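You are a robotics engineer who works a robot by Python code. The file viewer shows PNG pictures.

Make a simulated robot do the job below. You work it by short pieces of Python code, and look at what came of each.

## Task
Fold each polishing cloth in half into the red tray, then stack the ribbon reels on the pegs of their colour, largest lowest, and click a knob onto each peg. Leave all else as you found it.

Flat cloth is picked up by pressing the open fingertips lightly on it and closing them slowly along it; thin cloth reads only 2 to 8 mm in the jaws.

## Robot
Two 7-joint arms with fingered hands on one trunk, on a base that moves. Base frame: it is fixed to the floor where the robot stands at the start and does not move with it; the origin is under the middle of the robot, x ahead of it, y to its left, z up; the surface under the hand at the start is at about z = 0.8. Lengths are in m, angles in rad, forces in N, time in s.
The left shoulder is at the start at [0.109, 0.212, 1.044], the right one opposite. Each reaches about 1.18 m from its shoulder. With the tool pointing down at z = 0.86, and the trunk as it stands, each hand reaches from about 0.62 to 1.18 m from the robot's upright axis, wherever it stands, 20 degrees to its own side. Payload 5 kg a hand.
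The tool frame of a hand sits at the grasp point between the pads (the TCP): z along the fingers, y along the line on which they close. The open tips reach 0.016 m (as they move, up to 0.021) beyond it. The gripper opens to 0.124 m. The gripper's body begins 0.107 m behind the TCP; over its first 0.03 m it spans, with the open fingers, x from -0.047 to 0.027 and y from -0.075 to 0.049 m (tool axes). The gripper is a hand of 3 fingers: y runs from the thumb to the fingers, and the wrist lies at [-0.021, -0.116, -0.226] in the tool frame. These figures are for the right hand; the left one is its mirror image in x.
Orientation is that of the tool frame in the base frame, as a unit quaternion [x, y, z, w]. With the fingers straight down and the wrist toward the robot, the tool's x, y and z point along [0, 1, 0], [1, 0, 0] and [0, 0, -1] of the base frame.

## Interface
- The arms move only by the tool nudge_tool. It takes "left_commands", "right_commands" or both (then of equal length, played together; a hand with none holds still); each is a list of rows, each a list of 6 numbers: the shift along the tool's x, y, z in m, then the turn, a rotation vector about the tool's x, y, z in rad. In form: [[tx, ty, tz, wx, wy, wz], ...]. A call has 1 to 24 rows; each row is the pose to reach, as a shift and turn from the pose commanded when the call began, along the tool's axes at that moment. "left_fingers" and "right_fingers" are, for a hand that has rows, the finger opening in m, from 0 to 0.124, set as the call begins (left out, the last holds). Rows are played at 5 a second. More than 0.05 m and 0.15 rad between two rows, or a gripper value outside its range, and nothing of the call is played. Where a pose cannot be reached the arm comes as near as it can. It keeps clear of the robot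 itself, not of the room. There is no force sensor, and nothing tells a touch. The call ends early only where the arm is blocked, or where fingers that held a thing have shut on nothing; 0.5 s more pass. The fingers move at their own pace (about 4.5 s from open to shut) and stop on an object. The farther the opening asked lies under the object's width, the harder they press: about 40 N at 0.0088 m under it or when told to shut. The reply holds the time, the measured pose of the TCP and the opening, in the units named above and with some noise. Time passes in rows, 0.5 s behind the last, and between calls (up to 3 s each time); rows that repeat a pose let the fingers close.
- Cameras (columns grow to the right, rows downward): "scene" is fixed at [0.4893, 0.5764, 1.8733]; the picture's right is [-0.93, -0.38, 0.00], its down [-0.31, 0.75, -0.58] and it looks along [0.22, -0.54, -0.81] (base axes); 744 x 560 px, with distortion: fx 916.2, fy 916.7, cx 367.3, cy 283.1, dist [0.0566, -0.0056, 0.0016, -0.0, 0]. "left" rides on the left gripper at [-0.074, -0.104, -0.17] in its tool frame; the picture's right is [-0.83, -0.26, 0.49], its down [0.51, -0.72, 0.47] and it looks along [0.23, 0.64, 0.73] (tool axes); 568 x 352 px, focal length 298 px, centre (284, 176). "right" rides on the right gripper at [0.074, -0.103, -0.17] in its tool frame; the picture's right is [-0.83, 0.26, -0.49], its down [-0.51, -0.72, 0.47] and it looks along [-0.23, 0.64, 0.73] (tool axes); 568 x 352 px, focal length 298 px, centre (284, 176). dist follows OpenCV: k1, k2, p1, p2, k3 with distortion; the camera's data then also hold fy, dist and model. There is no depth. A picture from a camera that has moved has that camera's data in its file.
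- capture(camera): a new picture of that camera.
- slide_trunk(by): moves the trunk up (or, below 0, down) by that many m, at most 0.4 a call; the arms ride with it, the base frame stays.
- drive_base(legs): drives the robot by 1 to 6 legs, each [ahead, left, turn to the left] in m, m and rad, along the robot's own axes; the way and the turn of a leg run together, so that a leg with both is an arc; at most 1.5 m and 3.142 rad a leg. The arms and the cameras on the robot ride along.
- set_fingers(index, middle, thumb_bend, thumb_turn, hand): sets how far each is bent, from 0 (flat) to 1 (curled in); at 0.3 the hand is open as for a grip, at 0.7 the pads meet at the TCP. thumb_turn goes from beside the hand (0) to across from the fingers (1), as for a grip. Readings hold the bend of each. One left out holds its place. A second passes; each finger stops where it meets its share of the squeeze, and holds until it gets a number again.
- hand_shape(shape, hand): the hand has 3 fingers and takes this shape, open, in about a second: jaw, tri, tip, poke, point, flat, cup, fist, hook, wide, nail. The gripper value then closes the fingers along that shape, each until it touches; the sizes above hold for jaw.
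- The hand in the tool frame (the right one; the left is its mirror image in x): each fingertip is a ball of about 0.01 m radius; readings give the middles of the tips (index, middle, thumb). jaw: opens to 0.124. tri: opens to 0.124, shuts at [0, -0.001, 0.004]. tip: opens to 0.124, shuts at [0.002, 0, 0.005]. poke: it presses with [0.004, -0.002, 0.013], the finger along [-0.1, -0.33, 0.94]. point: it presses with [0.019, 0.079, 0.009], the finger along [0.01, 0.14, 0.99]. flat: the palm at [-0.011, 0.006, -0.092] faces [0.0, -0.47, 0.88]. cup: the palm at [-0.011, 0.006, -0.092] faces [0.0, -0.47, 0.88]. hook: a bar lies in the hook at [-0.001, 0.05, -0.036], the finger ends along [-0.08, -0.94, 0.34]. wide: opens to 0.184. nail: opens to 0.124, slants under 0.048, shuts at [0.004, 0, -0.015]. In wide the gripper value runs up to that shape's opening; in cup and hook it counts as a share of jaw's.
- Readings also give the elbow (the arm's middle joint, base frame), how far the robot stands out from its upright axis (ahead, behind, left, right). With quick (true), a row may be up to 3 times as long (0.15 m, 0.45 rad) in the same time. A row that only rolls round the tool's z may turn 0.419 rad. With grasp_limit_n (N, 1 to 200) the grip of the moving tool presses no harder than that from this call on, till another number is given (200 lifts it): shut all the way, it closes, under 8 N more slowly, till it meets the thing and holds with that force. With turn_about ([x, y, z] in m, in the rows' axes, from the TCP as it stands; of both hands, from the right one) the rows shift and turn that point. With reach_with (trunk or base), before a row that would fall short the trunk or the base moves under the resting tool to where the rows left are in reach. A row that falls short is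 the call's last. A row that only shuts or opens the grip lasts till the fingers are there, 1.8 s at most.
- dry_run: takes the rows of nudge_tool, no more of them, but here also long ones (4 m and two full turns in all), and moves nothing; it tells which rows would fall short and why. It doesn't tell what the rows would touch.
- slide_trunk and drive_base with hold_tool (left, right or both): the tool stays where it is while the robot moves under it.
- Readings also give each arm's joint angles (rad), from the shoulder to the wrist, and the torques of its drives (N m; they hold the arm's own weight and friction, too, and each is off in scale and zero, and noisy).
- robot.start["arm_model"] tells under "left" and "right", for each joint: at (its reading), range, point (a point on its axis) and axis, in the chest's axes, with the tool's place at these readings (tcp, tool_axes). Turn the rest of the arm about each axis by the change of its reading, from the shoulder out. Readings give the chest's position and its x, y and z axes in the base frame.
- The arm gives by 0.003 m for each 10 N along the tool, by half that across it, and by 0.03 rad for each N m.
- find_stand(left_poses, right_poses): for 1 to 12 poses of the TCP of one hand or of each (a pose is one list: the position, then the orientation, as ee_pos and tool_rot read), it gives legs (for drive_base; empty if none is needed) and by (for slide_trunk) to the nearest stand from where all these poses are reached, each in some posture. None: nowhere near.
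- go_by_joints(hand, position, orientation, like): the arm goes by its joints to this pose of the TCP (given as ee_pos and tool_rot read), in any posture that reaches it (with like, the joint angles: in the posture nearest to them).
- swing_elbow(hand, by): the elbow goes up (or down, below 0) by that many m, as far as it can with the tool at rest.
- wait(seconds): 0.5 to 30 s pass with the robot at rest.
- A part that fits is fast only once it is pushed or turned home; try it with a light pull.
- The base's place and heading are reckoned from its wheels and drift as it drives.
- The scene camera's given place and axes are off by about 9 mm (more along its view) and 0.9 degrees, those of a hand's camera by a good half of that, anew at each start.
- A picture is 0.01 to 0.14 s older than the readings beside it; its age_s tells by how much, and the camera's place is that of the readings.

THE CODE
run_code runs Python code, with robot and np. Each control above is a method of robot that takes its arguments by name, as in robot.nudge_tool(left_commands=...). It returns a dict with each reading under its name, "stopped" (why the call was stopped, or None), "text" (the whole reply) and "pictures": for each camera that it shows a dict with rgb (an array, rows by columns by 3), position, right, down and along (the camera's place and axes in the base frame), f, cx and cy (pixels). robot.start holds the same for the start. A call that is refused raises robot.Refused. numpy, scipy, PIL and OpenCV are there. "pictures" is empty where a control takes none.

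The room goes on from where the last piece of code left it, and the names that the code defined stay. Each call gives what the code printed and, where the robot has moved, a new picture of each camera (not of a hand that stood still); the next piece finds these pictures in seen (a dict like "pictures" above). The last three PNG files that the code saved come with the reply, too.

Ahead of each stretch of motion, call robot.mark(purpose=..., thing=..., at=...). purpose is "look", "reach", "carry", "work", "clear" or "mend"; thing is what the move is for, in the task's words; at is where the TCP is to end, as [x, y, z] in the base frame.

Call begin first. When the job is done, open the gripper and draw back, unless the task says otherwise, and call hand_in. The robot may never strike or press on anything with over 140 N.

Request:
begin()

```text
The code runs in /workdir/runs/start0.
t: 0.0
left_ee_pos: [0.5935, 0.226, 0.9506]
left_tool_rot: [0.706, 0.708, -0.003, -0.002]
left_gripper_width: 0.1237
left_shape: jaw
left_bend: [0.3, 0.3, 0.3, 0.97]
left_fingertips: [[-0.009, 0.0714, 0.0036], [0.0164, 0.0715, 0.0051], [-0.0002, -0.0715, 0.002]]
left_joint angles: [1.792, 1.035, -0.667, 2.416, 1.169, -1.845, 1.089]
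left_joint torques: [28.08, 8.46, 15.27, -1.16, -1.01, 0.6, -0.01]
left_elbow: [0.359, 0.6121, 0.9552]
right_ee_pos: [0.5981, -0.2792, 0.9592]
right_tool_rot: [0.708, 0.706, -0.002, 0.0]
right_gripper_width: 0.1237
right_shape: jaw
right_bend: [0.3, 0.3, 0.3, 0.97]
right_fingertips: [[0.0085, 0.0714, 0.0043], [-0.0155, 0.0712, 0.0049], [0.0004, -0.0721, 0.0025]]
right_joint angles: [1.656, 1.107, -0.485, 2.381, -1.951, 1.819, -2.189]
right_joint torques: [23.64, 17.51, 13.57, -1.37, -0.87, -1.01, 0.32]
right_elbow: [0.3178, -0.6321, 0.9441]
trunk travel left (down, up): [-0.232, 0.331]
robot x, y, heading: [0.001, 0.0007, -0.001]
stands out: [0.69, 0.3, 0.7, 0.72]
chest position: [0.0927, -0.0001, 1.0558]
chest axes: [[0.785, 0.0, -0.6195], [0.0, 1.0, 0.0], [0.6195, 0.0, 0.785]]
at 0 s; pictures: scene, right, left
```

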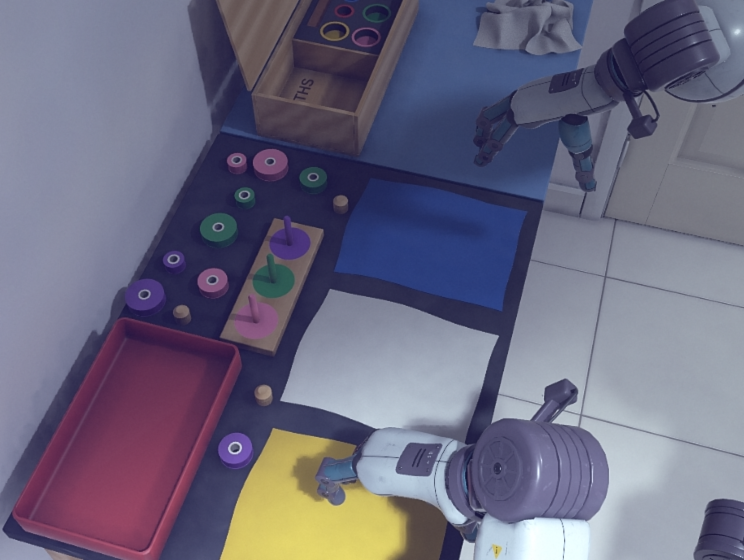

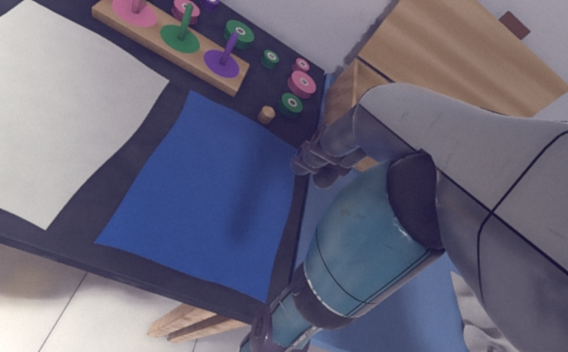

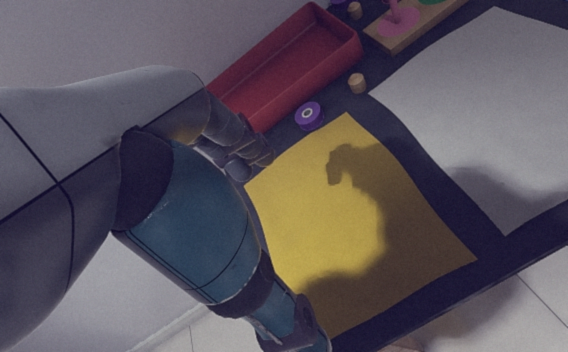

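```python
import cv2, json
from PIL import Image
print(robot.start.keys())
P0=robot.start['pictures']
for k,v in P0.items():
    print(k,{a:(b if a!='rgb' else b.shape) for a,b in v.items()})
print(robot.start['arm_model'])
def save(name,img,scale=1,box=None):
    im=img
    if box is not None:
        im=im[box[1]:box[3],box[0]:box[2]]
    if scale!=1:
        im=cv2.resize(im,None,fx=scale,fy=scale,interpolation=cv2.INTER_CUBIC)
    Image.fromarray(im).save(name)
def bright(img,g=1.0,gain=1.0):
    return np.clip(255*(img/255.0*gain)**g,0,255).astype(np.uint8)
save('s1.png',bright(P0['scene']['rgb'],0.75),4,(100,130,380,380))
save('s2.png',bright(P0['scene']['rgb'],0.75),2)
save('s3.png',bright(P0['right']['rgb'],0.8),2.5)
print([m for m in dir(robot) if not m.startswith('_')])
```

```text
dict_keys(['stopped', 'text', 't', 'left_ee_pos', 'left_tool_rot', 'left_gripper_width', 'left_shape', 'left_bend', 'left_fingertips', 'left_joint angles', 'left_joint torques', 'left_elbow', 'right_ee_pos', 'right_tool_rot', 'right_gripper_width', 'right_shape', 'right_bend', 'right_fingertips', 'right_joint angles', 'right_joint torques', 'right_elbow', 'trunk travel left (down, up)', 'robot x, y, heading', 'stands out', 'chest position', 'chest axes', 'pictures', 'arm_model'])
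scene {'position': array([0.4893, 0.5764, 1.8733]), 'right': array([-0.926 , -0.3774,  0.    ]), 'down': array([-0.3062,  0.7513, -0.5846]), 'along': array([ 0.2207, -0.5414, -0.8113]), 'f': 916.2, 'cx': 367.3, 'cy': 283.1, 'fy': 916.7, 'dist': array([ 0.0566, -0.0056,  0.0016, -0.    ,  0.    ]), 'model': 'radial', 'age_s': 0.048, 'rgb': (560, 744, 3)}
right {'position': array([ 0.4956, -0.2043,  1.1303]), 'right': array([ 0.2616, -0.8289,  0.4945]), 'down': array([-0.7245, -0.5072, -0.4669]), 'along': array([ 0.6378, -0.2361, -0.7331]), 'f': 298.1, 'cx': 284.0, 'cy': 176.0, 'age_s': 0.05, 'rgb': (352, 568, 3)}
left {'position': array([0.4913, 0.152 , 1.1208]), 'right': array([-0.2633, -0.8313, -0.4895]), 'down': array([-0.7262,  0.5048, -0.4666]), 'along': array([ 0.635 ,  0.2327, -0.7367]), 'f': 298.1, 'cx': 284.0, 'cy': 176.0, 'age_s': 0.042, 'rgb': (352, 568, 3)}
{'left': {'at': [1.79298, 1.03411, -0.66602, 2.41484, 1.1692, -1.84464, 1.08856], 'range': [[-1.15192, 2.96706], [-0.40143, 2.56563], [-2.56563, 2.56563], [0.03491, 2.51327], [-2.86234, 2.86234], [-2.00713, 2.00713], [-3.00197, 3.00197]], 'point': [[0.02, 0.1279, 0.0], [0.02, 0.2117, 0.0], [0.0916, 0.3351, 0.0162], [0.2709, 0.6115, 0.0856], [0.2718, 0.5032, 0.1832], [0.2286, 0.2473, 0.3343], [0.2817, 0.2473, 0.3199]], 'axis': [[0.0, -1.0, 0.0], [-0.2204, 0.0, 0.9754], [-0.4987, -0.8594, -0.1127], [0.7953, -0.402, -0.4537], [0.1437, 0.8522, -0.5032], [-0.2312, -0.4655, -0.8543], [-0.9652, -0.0003, 0.2614]], 'slides': [False, False, False, False, False, False, False], 'tcp': [0.4585, 0.2259, 0.2273], 'tool_axes': [[-0.0008, 1.0, -0.0018], [0.7896, 0.0018, 0.6136], [0.6136, -0.0009, -0.7896]]}, 'right': {'at': [1.65632, 1.10584, -0.48503, 2.38028, -1.95075, 1.81933, -2.18812], 'range': [[-1.15192, 2.96706], [-0.40143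, 2.56563], [-2.56563, 2.56563], [0.03491, 2.51327], [-2.86234, 2.86234], [-2.00713, 2.00713], [-3.00197, 3.00197]], 'point': [[0.02, -0.128, 0.0], [0.02, -0.2117, 0.0], [0.0841, -0.34, 0.0055], [0.2459, -0.6319, 0.0512], [0.2532, -0.5367, 0.1615], [0.2265, -0.2991, 0.3431], [0.2796, -0.2994, 0.329]], 'axis': [[0.0, -1.0, 0.0], [0.0853, 0.0, -0.9964], [0.4467, -0.8939, 0.0383], [-0.8277, -0.3966, 0.397], [-0.0891, 0.7913, 0.6049], [-0.2075, 0.5793, -0.7883], [0.9662, -0.0049, -0.2579]], 'slides': [False, False, False, False, False, False, False], 'tcp': [0.4567, -0.279, 0.2369], 'tool_axes': [[0.0049, 1.0, -0.0008], [0.7874, -0.0033, 0.6164], [0.6164, -0.0037, -0.7874]]}}
['Refused', 'start']
at 0 s; pictures: s1.png, s2.png, s3.png
```

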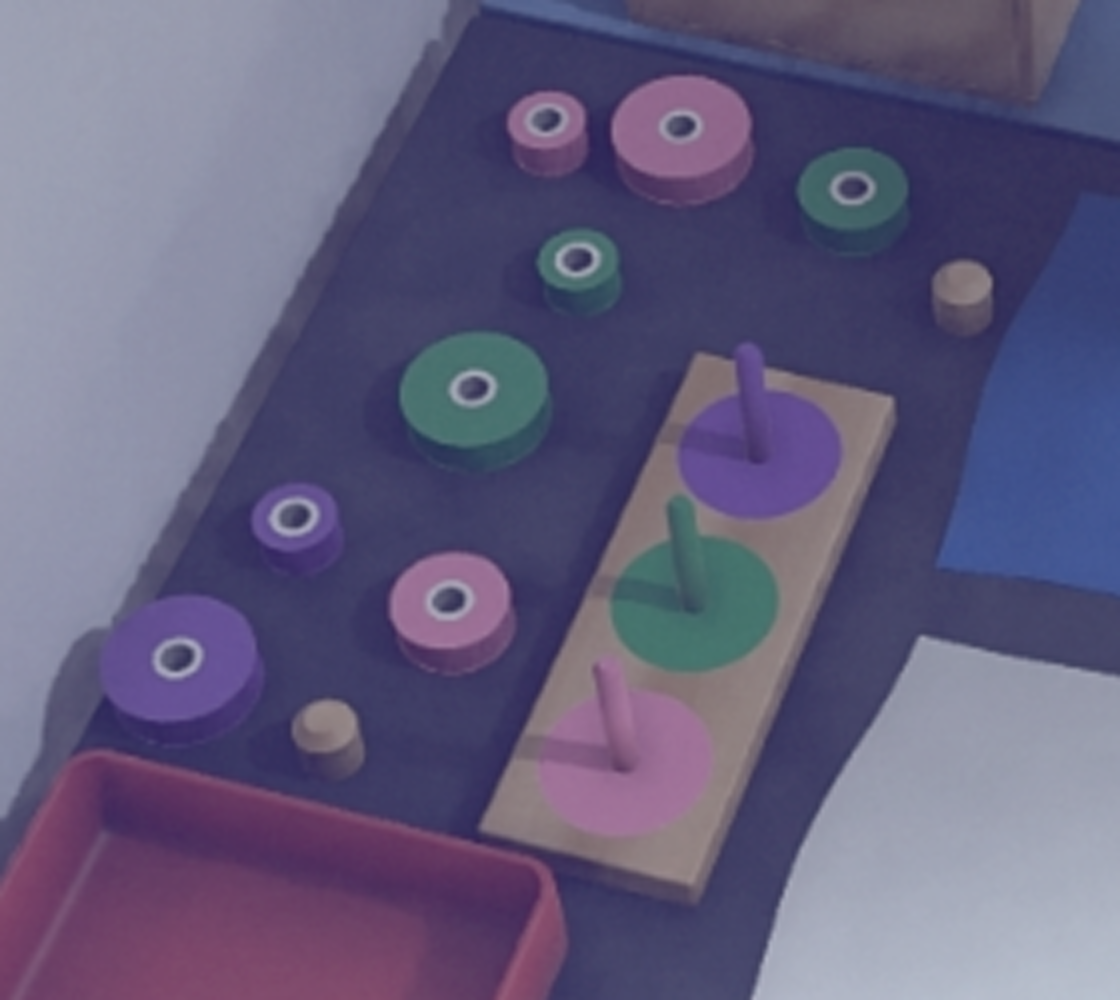

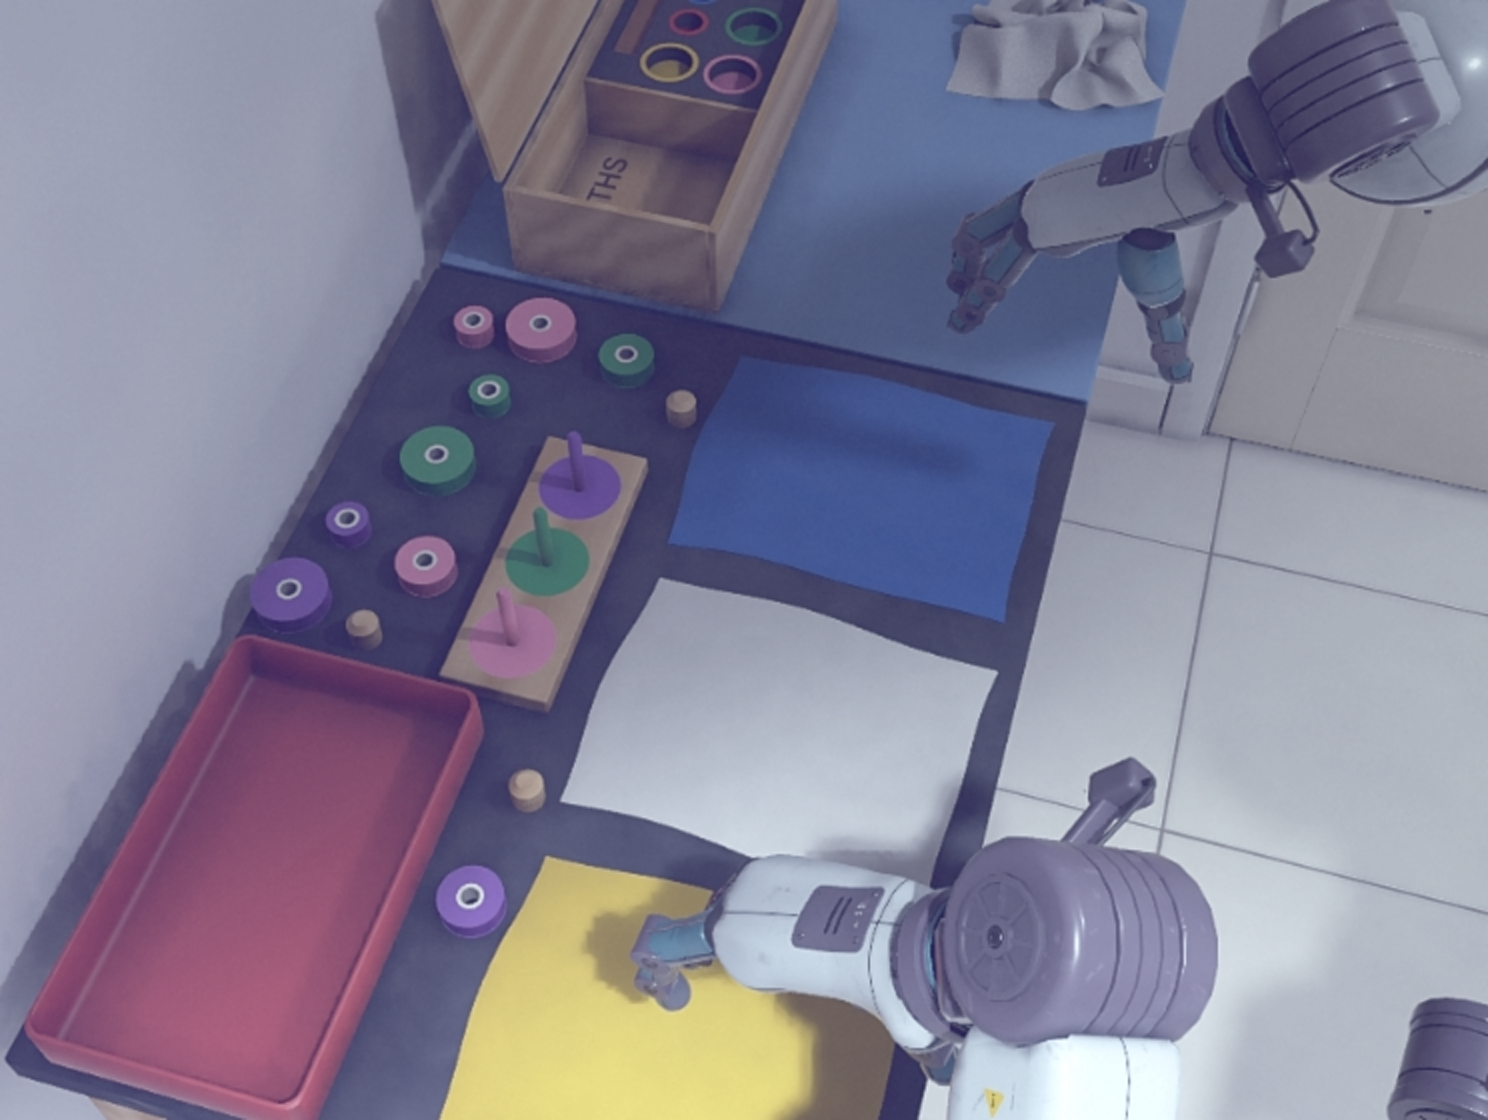

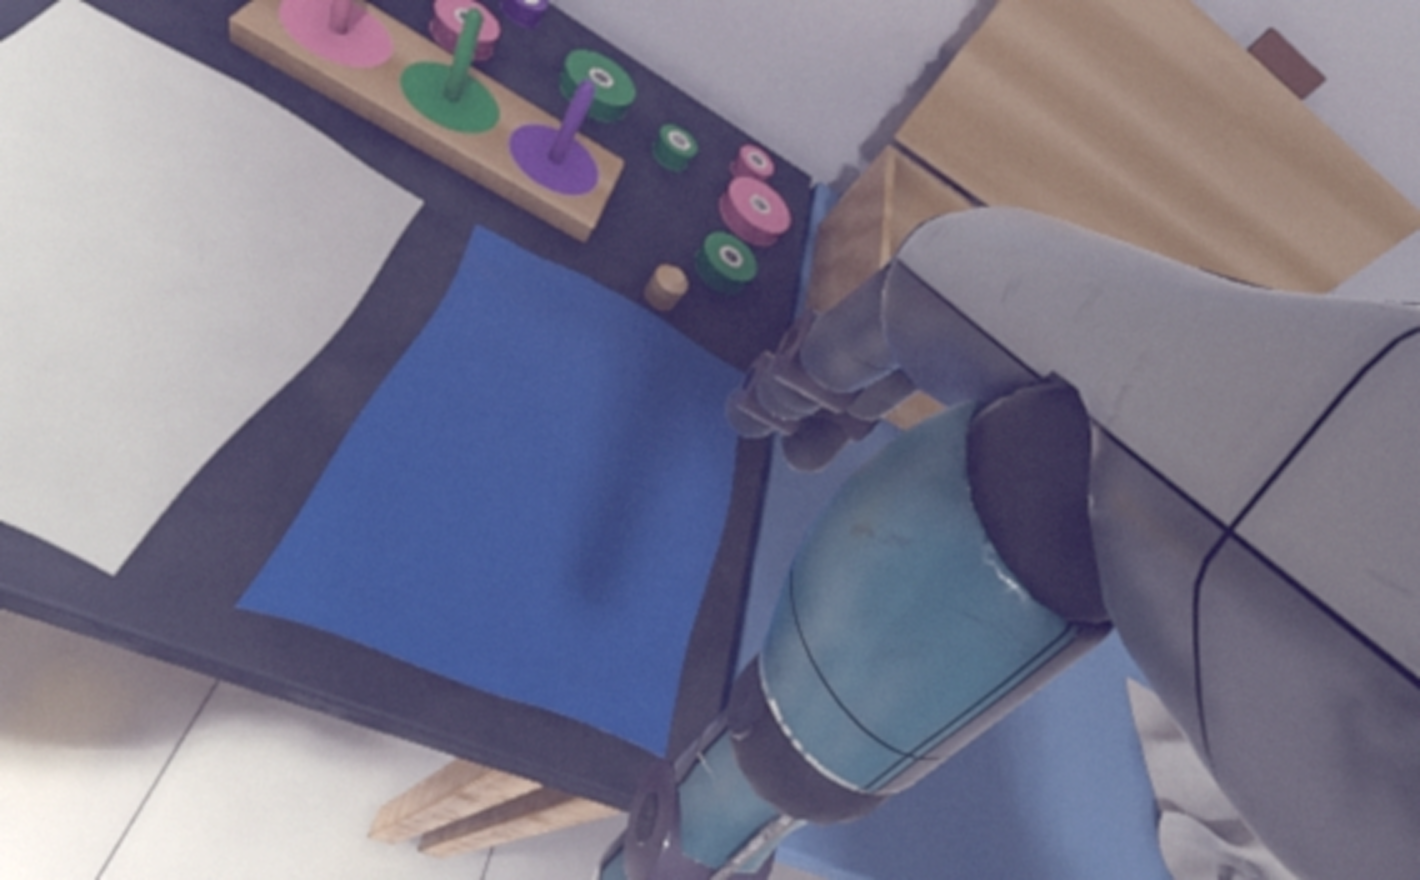

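```python
from scipy.spatial.transform import Rotation as Rot
np.set_printoptions(precision=4,suppress=True,linewidth=160)
def camR(c): 
    R=np.array([c['right'],c['down'],c['along']]).T
    u,s,vt=np.linalg.svd(R); return u@vt
def Kd(c):
    K=np.array([[c['f'],0,c['cx']],[0,c.get('fy',c['f']),c['cy']],[0,0,1.]])
    d=np.array(c.get('dist',np.zeros(5)),float)
    return K,d
def ray(c,uv):
    K,d=Kd(c)
    p=cv2.undistortPoints(np.array([[uv]],float),K,d)[0,0]
    v=camR(c)@np.array([p[0],p[1],1.]); return np.array(c['position'],float),v/np.linalg.norm(v)
def onz(c,uv,z):
    o,v=ray(c,uv); return o+v*(z-o[2])/v[2]
def proj(c,P):
    K,d=Kd(c); P=np.atleast_2d(np.array(P,float))
    Q=(P-c['position'])@camR(c)
    uv,_=cv2.projectPoints(Q,np.zeros(3),np.zeros(3),K,d)
    return uv[:,0,:] if len(P)>1 else uv[0,0]
def tri(obs):
    A=np.zeros((3,3));b=np.zeros(3)
    rs=[ray(c,uv) for c,uv in obs]
    for o,v in rs:
        M=np.eye(3)-np.outer(v,v);A+=M;b+=M@o
    p=np.linalg.solve(A,b)
    return p,[np.linalg.norm(np.cross(p-o,v)) for o,v in rs]
S=P0['scene'];Rr=P0['right'];L=P0['left']
def s2(u,v): return (u/2-0.25,v/2-0.25)
def s3(u,v): return (u/2.5-0.3,v/2.5-0.3)
def s1(u,v): return (100+u/4-0.375,130+v/4-0.375)
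print('blue far left',tri([(S,s2(669,543)),(Rr,s3(477,226))]))
print('blue near left',tri([(S,s2(1004,620)),(Rr,s3(237,606))]))
print('blue near right',tri([(S,s2(1054,423)),(Rr,s3(665,755))]))
print('white far right',tri([(S,s2(660,578)),(Rr,s3(424,203)),(L,(495,7))]))
print('white near right',tri([(S,s2(997,672)),(Rr,s3(114,575)),(L,(504,235))]))
print('white far left',tri([(S,s2(561,801)),(L,(368,93))]))
print('yellow far right',tri([(S,s2(546,857)),(L,(347,112))]))
print('purple peg base',tri([(S,s1(759,455)),(Rr,s3(556,157))]))
print('purple peg top',tri([(S,s1(748,352)),(Rr,s3(586,85))]))
print('green peg base',tri([(S,s1(694,603)),(Rr,s3(451,96))]))
print('green peg top',tri([(S,s1(679,504)),(Rr,s3(473,15))]))
for n,a,b in [('gM',(852,187),(731,257)),('pL',(680,126),(760,204)),('pS',(546,120),(757,160)),('gS',(577,259),(678,141)),('gL',(472,388),(600,77)),('knob',(962,282),(670,278))]:
    print(n,tri([(S,s1(*a)),(Rr,s3(*b))]))
save('s1.png',bright(P0['left']['rgb'],0.6),2.5)
save('s2.png',bright(P0['scene']['rgb'],0.75),4,(0,300,300,560))
save('s3.png',bright(P0['scene']['rgb'],0.75),4,(200,0,600,180))
```

```text
blue far left (array([ 0.8282, -0.133 ,  0.8072]), [np.float64(0.00401559504468127), np.float64(0.004015595044681362)])
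blue near left (array([ 0.5834, -0.1562,  0.8164]), [np.float64(0.0030175742030985283), np.float64(0.0030175742030983605)])
blue near right (array([ 0.6009, -0.3346,  0.8223]), [np.float64(0.004010192949776698), np.float64(0.004010192949776608)])
white far right (array([ 0.8245, -0.1014,  0.8033]), [np.float64(0.005688031608527517), np.float64(0.0034116781430851796), np.float64(0.004065743755692905)])
white near right (array([ 0.5823, -0.0504,  0.7778]), [np.float64(0.07482297018996414), np.float64(0.05427923095702286), np.float64(0.11820309666434782)])
white far left (array([0.8102, 0.0897, 0.8125]), [np.float64(0.0038124247615597593), np.float64(0.003812424761559719)])
yellow far right (array([0.8025, 0.1279, 0.8103]), [np.float64(0.003116533737723867), np.float64(0.0031165337377239205)])
purple peg base (array([ 0.9049, -0.1453,  0.8209]), [np.float64(0.0038755100167616615), np.float64(0.003875510016761703)])
purple peg top (array([ 0.9045, -0.1449,  0.8774]), [np.float64(0.005414570102637174), np.float64(0.005414570102637134)])
green peg base (array([ 0.8976, -0.0764,  0.8205]), [np.float64(0.004252451917058421), np.float64(0.0042524519170584205)])
green peg top (array([ 0.8978, -0.0762,  0.8762]), [np.float64(0.005381598382463776), np.float64(0.005381598382463469)])
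gM (array([ 0.9276, -0.2775,  0.8185]), [np.float64(0.00557659620278758), np.float64(0.005576596202787697)])
pL (array([ 1.0035, -0.2818,  0.8182]), [np.float64(0.005219962656303618), np.float64(0.005219962656303512)])
pS (array([ 1.0538, -0.2655,  0.8177]), [np.float64(0.005055270323077435), np.float64(0.005055270323077681)])
gS (array([ 1.0095, -0.2053,  0.8178]), [np.float64(0.005440155538548353), np.float64(0.005440155538548126)])
gL (array([ 1.0166, -0.134 ,  0.8185]), [np.float64(0.005086521634283626), np.float64(0.0050865216342835685)])
knob (array([ 0.8671, -0.2454,  0.8234]), [np.float64(0.005678967456294666), np.float64(0.005678967456294796)])
at 0 s; pictures: s1.png, s2.png, s3.png
```

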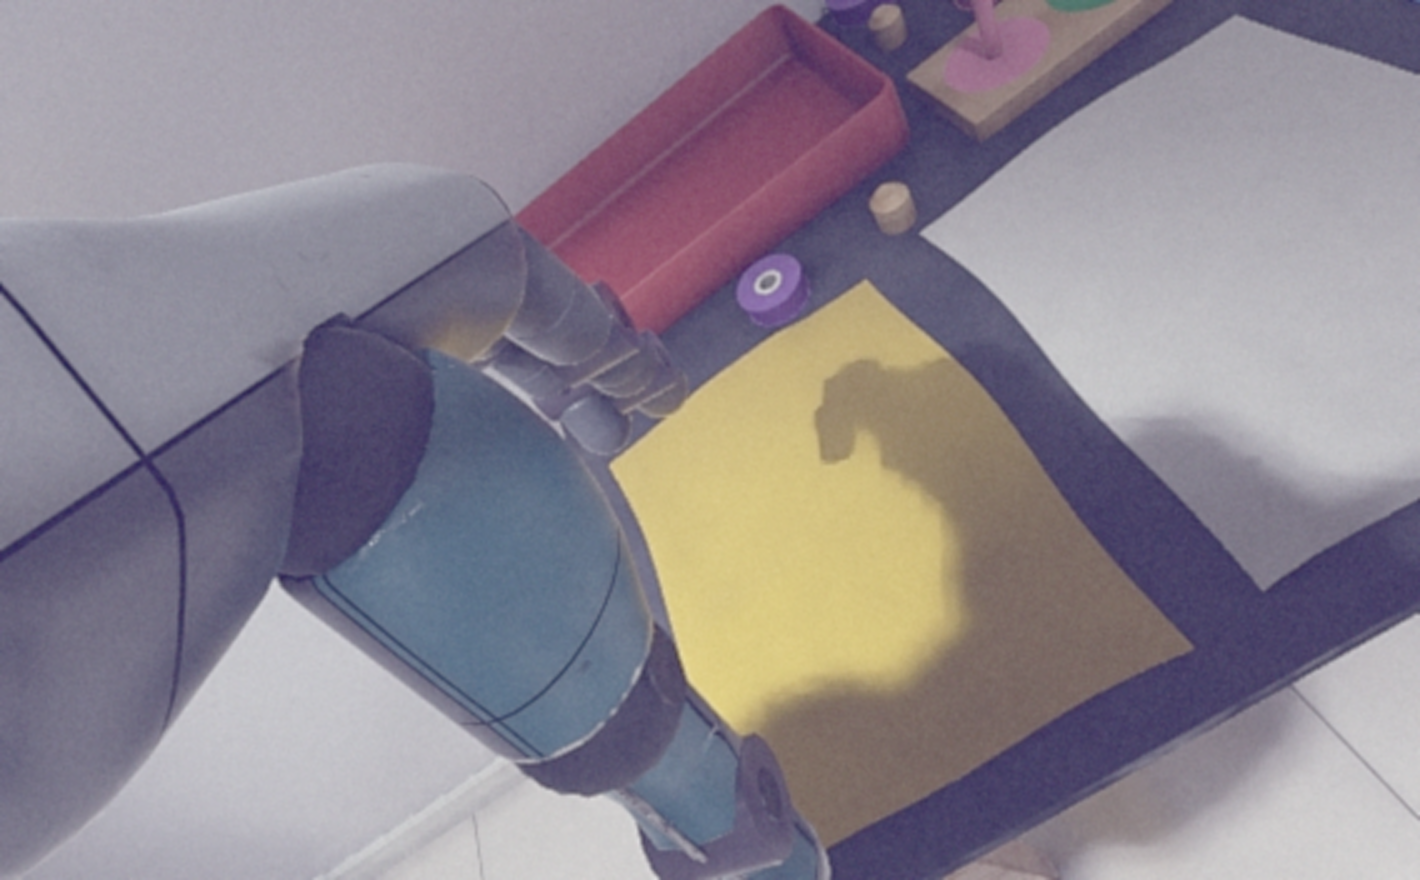

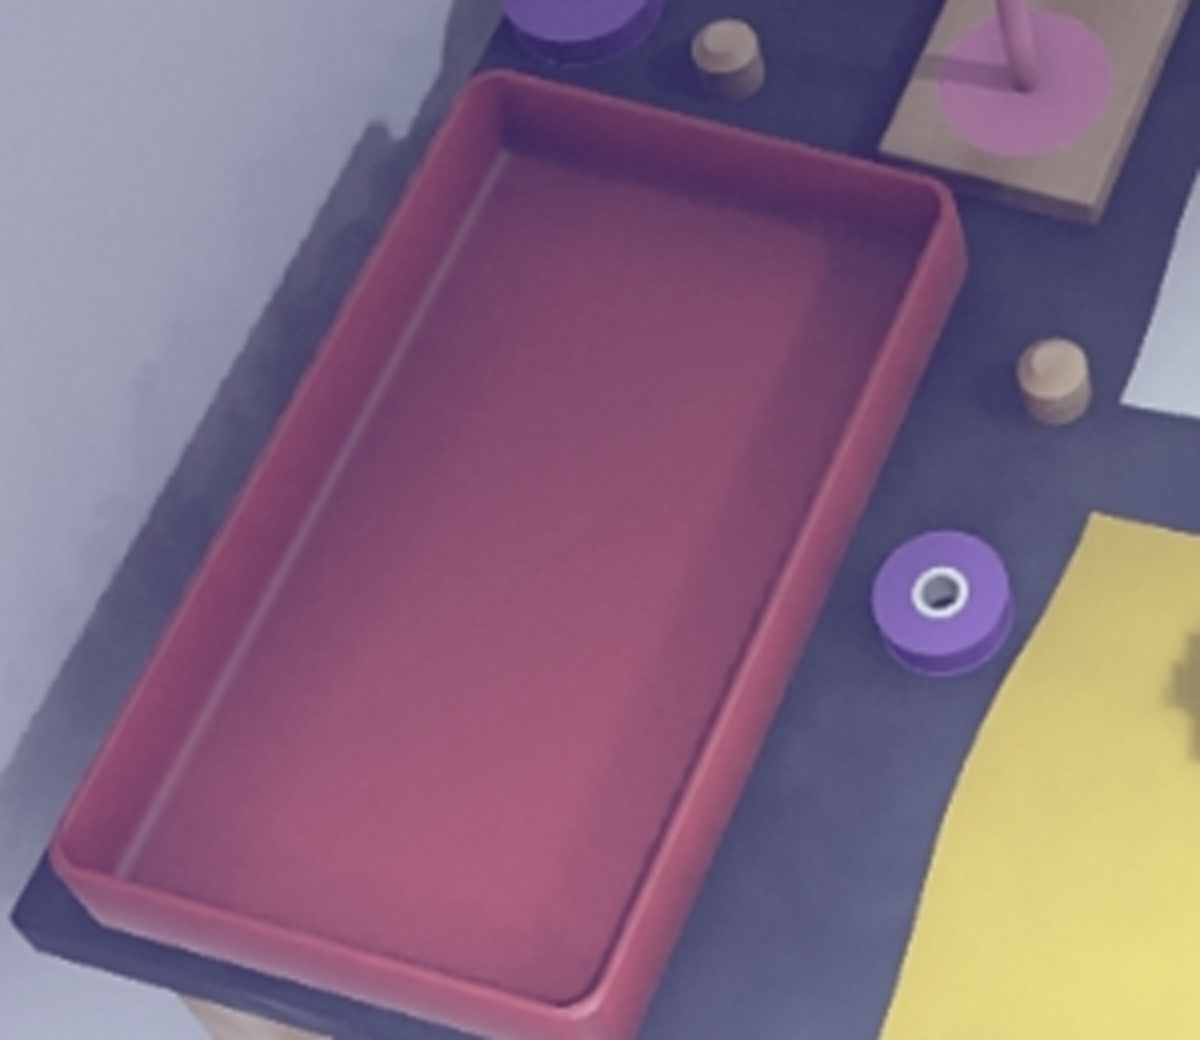

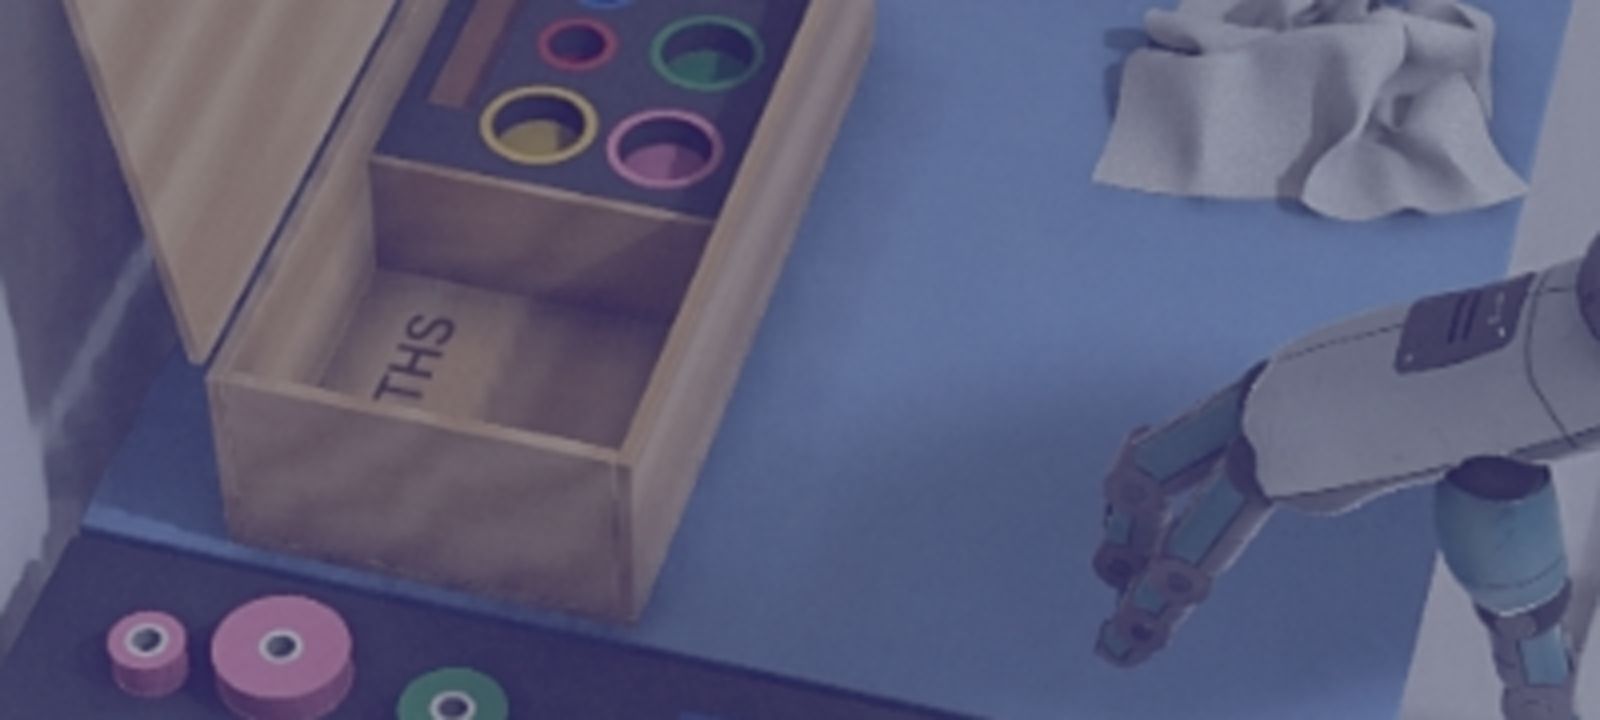

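```python
def cap(cam,n=4):
    cs=[]
    for i in range(n):
        r=robot.capture(camera=cam); cs.append(r['pictures'][cam])
    c=dict(cs[-1]); c['rgb']=np.mean([x['rgb'].astype(float) for x in cs],0).round().astype(np.uint8)
    for k in ['position','right','down','along']:
        c[k]=np.mean([x[k] for x in cs],0)
    c['spread']=np.std([x['position'] for x in cs],0)
    c['reading']={k:v for k,v in r.items() if k!='pictures'}
    return c
S0=cap('scene',6);R0=cap('right',6);L0=cap('left',6)
print(S0['reading'])
print(R0['spread'],R0['position'],L0['position'])
def crops(c,pts,half=14,scale=8,cols=5,g=0.7,name='s1.png',marks=True):
    tiles=[]
    img=bright(c['rgb'],g)
    for i,p in enumerate(pts):
        u,v=p
        M=np.array([[scale,0,-(u-half)*scale],[0,scale,-(v-half)*scale]],float)
        t=cv2.warpAffine(img,M,(2*half*scale,2*half*scale),flags=cv2.INTER_CUBIC)
        if marks: cv2.drawMarker(t,(half*scale,half*scale),(255,0,0),cv2.MARKER_CROSS,9,1)
        cv2.putText(t,str(i),(3,14),0,0.5,(255,255,0),1)
        tiles.append(t)
    while len(tiles)%cols: tiles.append(np.zeros_like(tiles[0]))
    Image.fromarray(np.vstack([np.hstack(tiles[i:i+cols]) for i in range(0,len(tiles),cols)])).save(name)
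obsS={'b_fl':s2(669,543),'b_nl':s2(1004,620),'b_nr':s2(1054,423),'b_fr':s2(741,357),'w_fr':s2(660,578),'w_nr':s2(997,672),'w_fl':s2(561,801),'y_fr':s2(546,857),
'Pv0':s1(759,455),'Pg0':s1(694,603),'Pp0':s1(625,763),'Pv1':s1(748,354),'Pg1':s1(679,505),'Pp1':s1(606,668),
'gM':s1(852,187),'pL':s1(680,126),'pS':s1(546,120),'gS':s1(577,259),'gL':s1(472,388),'vS':s1(294,516),'vL':s1(177,657),'pM':s1(449,599),'vM':(940/4-.375,300+592/4-.375),
'k1':s1(962,282),'k2':s1(325,723),'k3':(1053/4-.375,300+368/4-.375),
'bd_fr':s1(697,353),'bd_nr':s1(893,397),'bd_nl':s1(694,886),'bd_fl':s1(479,829)}
obsR={'b_fl':s3(477,226),'b_nl':s3(237,606),'b_nr':s3(665,755),'w_fr':s3(424,203),'w_nr':s3(114,575),'Pv0':s3(555,158),'Pg0':s3(451,96),'Pp0':s3(338,28),'Pv1':s3(586,86),'Pg1':s3(473,16),
'gM':s3(731,257),'pL':s3(760,204),'pS':s3(757,160),'gS':s3(678,141),'gL':s3(600,77),'k1':s3(670,278),'bd_fr':s3(624,160),'bd_nr':s3(591,224),'bd_nl':s3(231,19)}
obsL={'w_fr':s3(1237,15),'w_fl':s3(920,233),'w_nl':s3(1264,591),'y_fr':s3(866,279),'y_fl':s3(610,464),'y_nr':s3(1194,650),'vM':s3(767,282),'k3':s3(889,197),'k2':s3(886,18),'Pp0':s3(997,53),'bd_nl':s3(975,123),'bd_fl':s3(907,76)}
crops(S0,list(obsS.values()),cols=6,name='s1.png');crops(R0,list(obsR.values()),cols=5,name='s2.png');crops(L0,list(obsL.values()),cols=4,g=0.55,name='s3.png')
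```

```text
{'stopped': None, 'text': 'taken', 'taken': ''}
[0. 0. 0.] [ 0.4956 -0.2043  1.1303] [0.4913 0.152  1.1208]
at 0 s; pictures: s1.png, s2.png, s3.png
```

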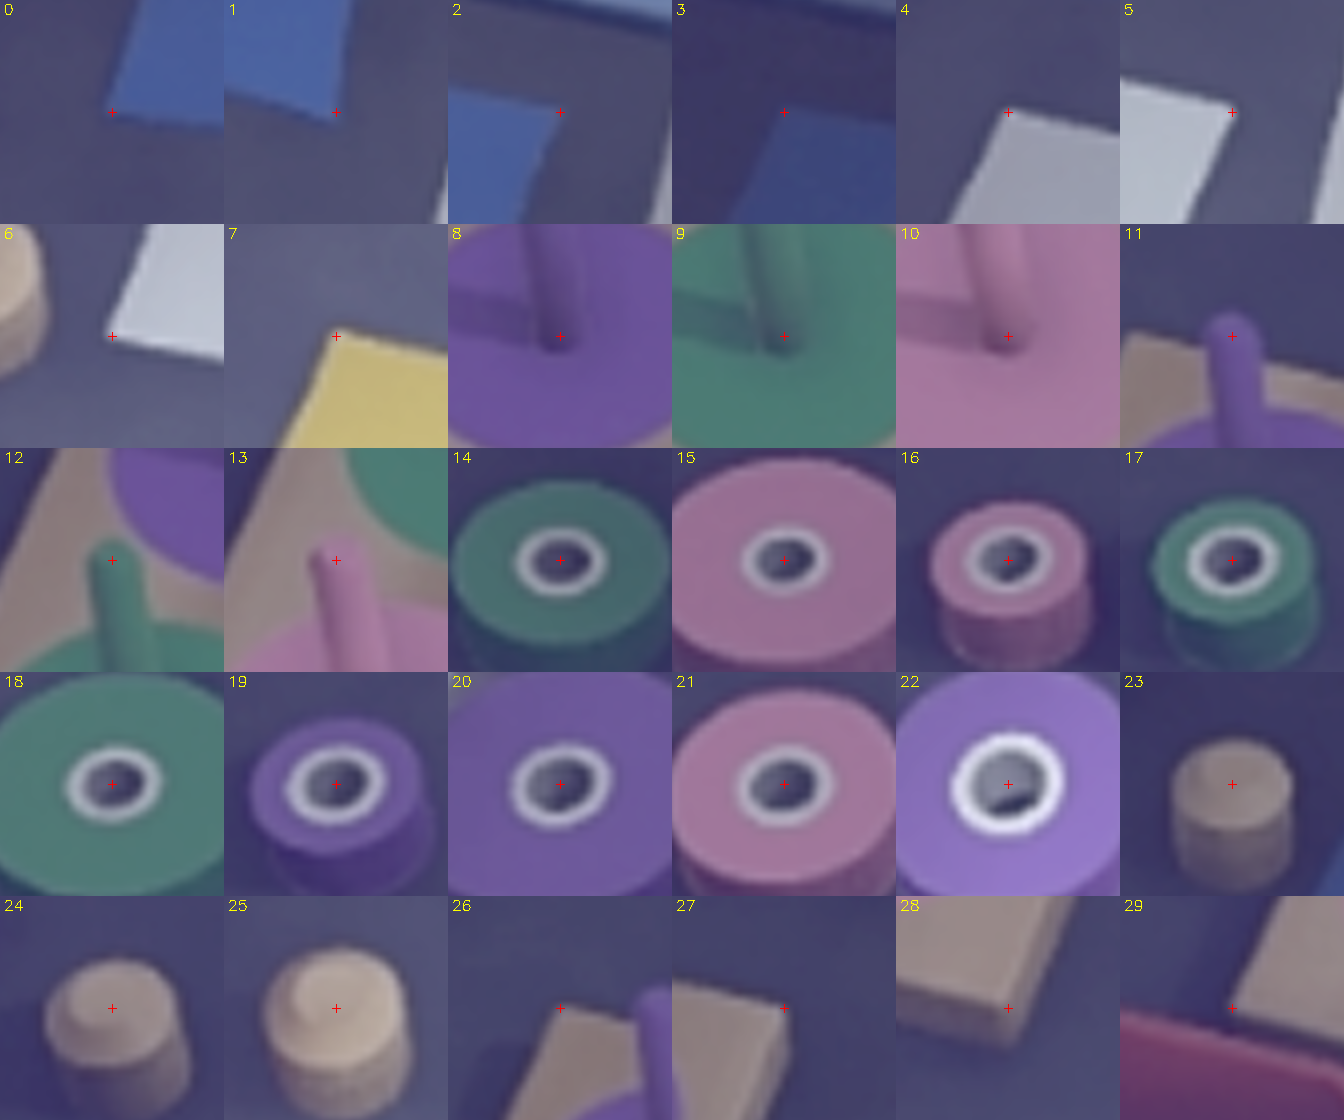

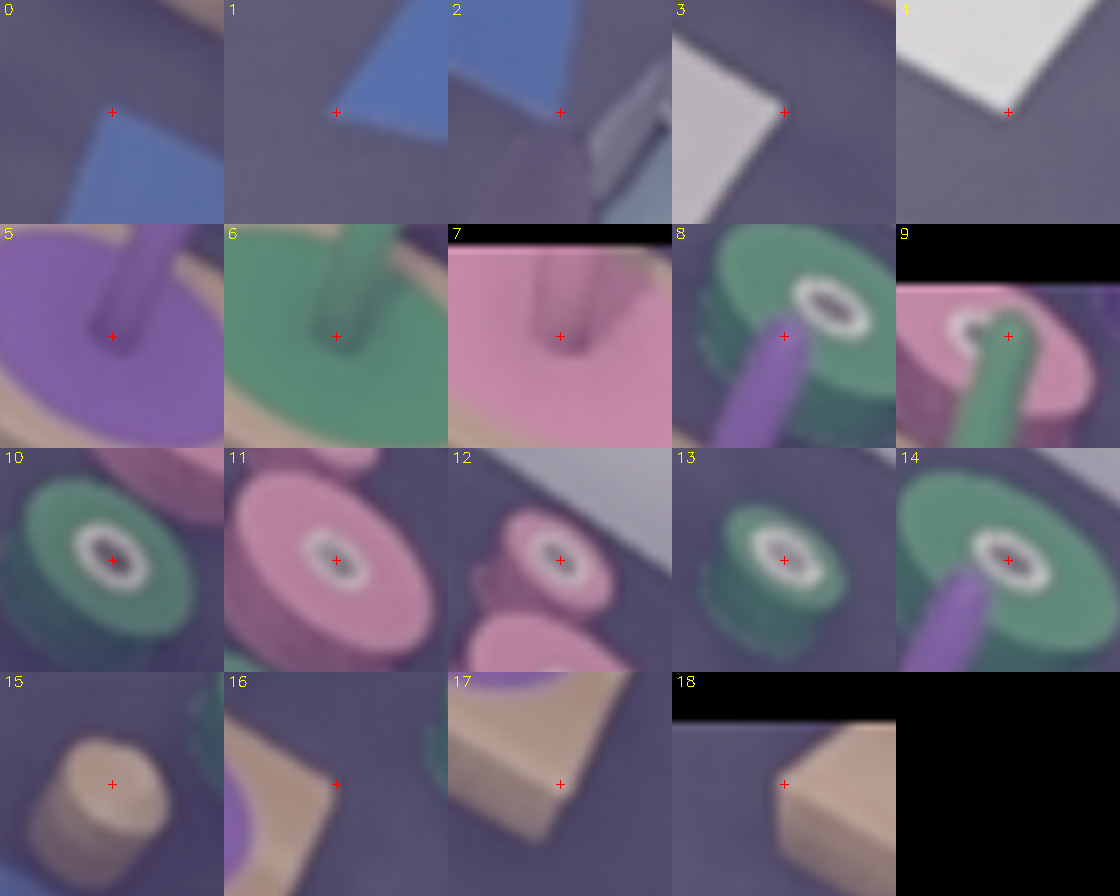

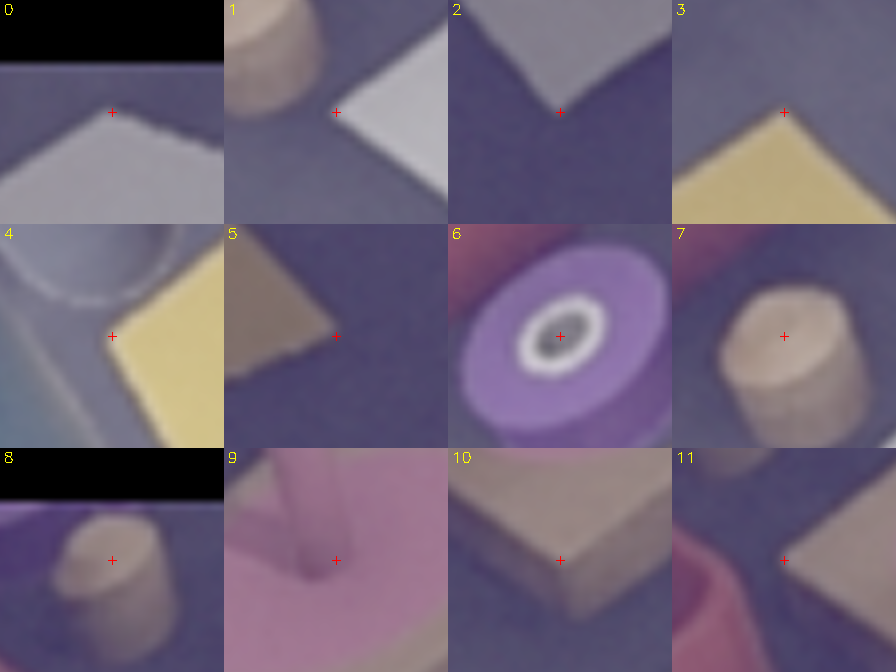

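```python
from scipy.optimize import least_squares
obsL['Pp0']=(obsL['Pp0'][0]-2.0,obsL['Pp0'][1]-0.6)
obsR['gS']=(obsR['gS'][0]+.5,obsR['gS'][1]-.5)
st=robot.start
def pose(r,h): return np.array(r[h+'_ee_pos']),Rot.from_quat(r[h+'_tool_rot']).as_matrix()
def corr(c,d):
    # d: shift (camera axes) and rotation (camera axes)
    R=camR(c); R2=R@Rot.from_rotvec(d[3:6]).as_matrix()
    o=dict(c); o['position']=np.array(c['position'])+R@d[:3]; o['right'],o['down'],o['along']=R2[:,0],R2[:,1],R2[:,2]; return o
zgroup={}
for n in ['b_fl','b_nl','b_nr','b_fr','w_fr','w_nr','w_fl','w_nl','y_fr','y_fl','y_nr']: zgroup[n]='cloth'
for n in ['Pv0','Pg0','Pp0','bd_fr','bd_nr','bd_nl','bd_fl']: zgroup[n]='board'
for n in ['Pv1','Pg1','Pp1']: zgroup[n]='peg'
for n in 'gM pL pS gS gL vS vL pM vM'.split(): zgroup[n]='reel'
for n in ['k1','k2','k3']: zgroup[n]='knob'
z0={'cloth':.803,'board':.818,'peg':.875,'reel':.818,'knob':.823}
views=[('scene',S0,obsS),('right',R0,obsR),('left',L0,obsL)]
def BA(views,verbose=True):
    names=sorted({n for _,_,o in views for n in o}); G=list(z0)
    x0=[np.zeros(18),np.zeros(3*len(views)),np.array([z0[g] for g in G])]
    for n in names:
        for _,c,o in views:
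            if n in o: x0.append(onz(c,o[n],z0[zgroup[n]])[:2]);break
    x0=np.concatenate(x0); nv=len(views)
    def unpack(x):
        D={'scene':x[:6],'right':x[6:12],'left':x[12:18]}
        off=x[18:18+3*nv].reshape(-1,3); k=18+3*nv
        Z=dict(zip(G,x[k:k+len(G)])); k+=len(G)
        P={n:np.array([x[k+2*i],x[k+2*i+1],Z[zgroup[n]]]) for i,n in enumerate(names)}
        return D,off,Z,P
    def res(x):
        D,off,Z,P=unpack(x); r=[]
        for i,(k,c,o) in enumerate(views):
            cc=corr(c,D[k]); 
            if k!='scene': cc['position']=cc['position']+off[i]
            ns=list(o); uv=np.atleast_2d(proj(cc,[P[n] for n in ns]))
            r.append(((uv-np.array([o[n] for n in ns]))/0.5).ravel())
        r.append(D['scene']/np.array([.004,.004,.008,.009,.009,.009]))
        for k in ['right','left']: r.append(D[k]/np.array([.0025,.0025,.004,.006,.006,.006]))
        r.append(off.ravel()/0.002)
        for a in 'vgp':
            if 'P'+a+'0' in P and 'P'+a+'1' in P: r.append((P['P'+a+'0'][:2]-P['P'+a+'1'][:2])/0.0005)
        return np.concatenate(r)
    s=least_squares(res,x0,loss='soft_l1',x_scale=0.005)
    D,off,Z,P=unpack(s.x)
    if verbose:
        print('rms',np.sqrt(np.mean(s.fun**2)));print(D);print(off);print(Z)
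        cov=np.linalg.pinv(s.jac.T@s.jac);print('sd z',np.sqrt(np.diag(cov))[18+3*nv:18+3*nv+5])
    return D,off,Z,P
D,off,Z,PT=BA(views)
for n in PT: print(n,PT[n])
def top(c,z,xr=(0.5,1.15),yr=(-0.42,0.42),res=0.0006,g=0.75,grid=True):
    ys=np.arange(yr[1],yr[0],-res); xs=np.arange(xr[1],xr[0],-res)
    Y,X=np.meshgrid(ys,xs); P=np.stack([X.ravel(),Y.ravel(),np.full(X.size,z)],1)
    uv=proj(c,P).reshape(X.shape+(2,)).astype(np.float32)
    im=cv2.remap(bright(c['rgb'],g),uv[...,0],uv[...,1],cv2.INTER_CUBIC)
    if grid:
        stp=0.05
        for x in np.arange(np.ceil(xr[0]/stp)*stp,xr[1],stp):
            r=int(round((xr[1]-x)/res)); cv2.putText(im,'%.2f'%x,(0,r),0,0.4,(255,255,0),1)
            for y in np.arange(np.ceil(yr[0]/stp)*stp,yr[1],stp):
                cc=int(round((yr[1]-y)/res)); cv2.drawMarker(im,(cc,r),(0,255,255),cv2.MARKER_CROSS,5,1)
        for y in np.arange(np.ceil(yr[0]/stp)*stp,yr[1],stp):
            cc=int(round((yr[1]-y)/res)); cv2.putText(im,'%.2f'%y,(cc-15,12),0,0.4,(255,255,0),1)
    return im
SC=corr(S0,D['scene'])
save('s1.png',top(SC,Z['cloth']))
save('s2.png',top(corr(L0,D['left']),Z['cloth'],g=0.6))
im=cv2.resize(bright(R0['rgb'],0.7),None,fx=2.5,fy=2.5,interpolation=cv2.INTER_CUBIC)
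p,Rm=pose(st,'right')
for t in st['right_fingertips']:
    w=p+Rm@np.array(t); uv=proj(corr(R0,D['right']),w); d=(w-R0['position'])@R0['along']
    cv2.circle(im,tuple(((uv+0.3)*2.5).round().astype(int)),int(0.01/d*298*2.5),(255,0,0),1)
save('s3.png',im)
```

```text
rms 0.5050247360946886
{'scene': array([-0.0011,  0.0005,  0.0013, -0.0069, -0.0014,  0.005 ]), 'right': array([ 0.001 , -0.0012, -0.001 ,  0.0034, -0.0043,  0.0029]), 'left': array([ 0.001 ,  0.0014, -0.    ,  0.0019, -0.0009,  0.0002])}
[[ 0.     -0.     -0.    ]
 [ 0.0005 -0.0001  0.0009]
 [-0.0008 -0.0001 -0.0007]]
{'cloth': np.float64(0.8034242766681721), 'board': np.float64(0.8184573408342659), 'peg': np.float64(0.8749359756636182), 'reel': np.float64(0.8176739563134451), 'knob': np.float64(0.819989899105419)}
sd z [0.0046 0.0046 0.0043 0.0047 0.0046]
Pg0 [ 0.9    -0.0705  0.8185]
Pg1 [ 0.8999 -0.0705  0.8749]
Pp0 [ 0.8938 -0.0009  0.8185]
Pp1 [ 0.8937 -0.001   0.8749]
Pv0 [ 0.9066 -0.1396  0.8185]
Pv1 [ 0.9065 -0.1396  0.8749]
b_fl [ 0.8312 -0.1274  0.8034]
b_fr [ 0.8493 -0.3127  0.8034]
b_nl [ 0.5862 -0.1513  0.8034]
b_nr [ 0.6053 -0.3388  0.8034]
bd_fl [0.9267 0.0413 0.8185]
bd_fr [ 0.9481 -0.1749  0.8185]
bd_nl [0.8503 0.0338 0.8185]
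bd_nr [ 0.872  -0.1815  0.8185]
gL [ 1.0179 -0.1284  0.8177]
gM [ 0.9279 -0.2715  0.8177]
gS [ 1.0102 -0.1995  0.8177]
k1 [ 0.8693 -0.2405  0.82  ]
k2 [0.995  0.0236 0.82  ]
k3 [0.8355 0.0956 0.82  ]
pL [ 1.0033 -0.2757  0.8177]
pM [ 0.9814 -0.0405  0.8177]
pS [ 1.0531 -0.2592  0.8177]
vL [1.0577 0.0168 0.8177]
vM [0.8344 0.1792 0.8177]
vS [ 1.05   -0.0525  0.8177]
w_fl [0.8142 0.0914 0.8034]
w_fr [ 0.8247 -0.0973  0.8034]
w_nl [0.5673 0.0771 0.8034]
w_nr [ 0.5782 -0.1106  0.8034]
y_fl [0.789  0.3182 0.8034]
y_fr [0.806  0.1307 0.8034]
y_nr [0.5592 0.108  0.8034]
at 0 s; pictures: s1.png, s2.png, s3.png
```

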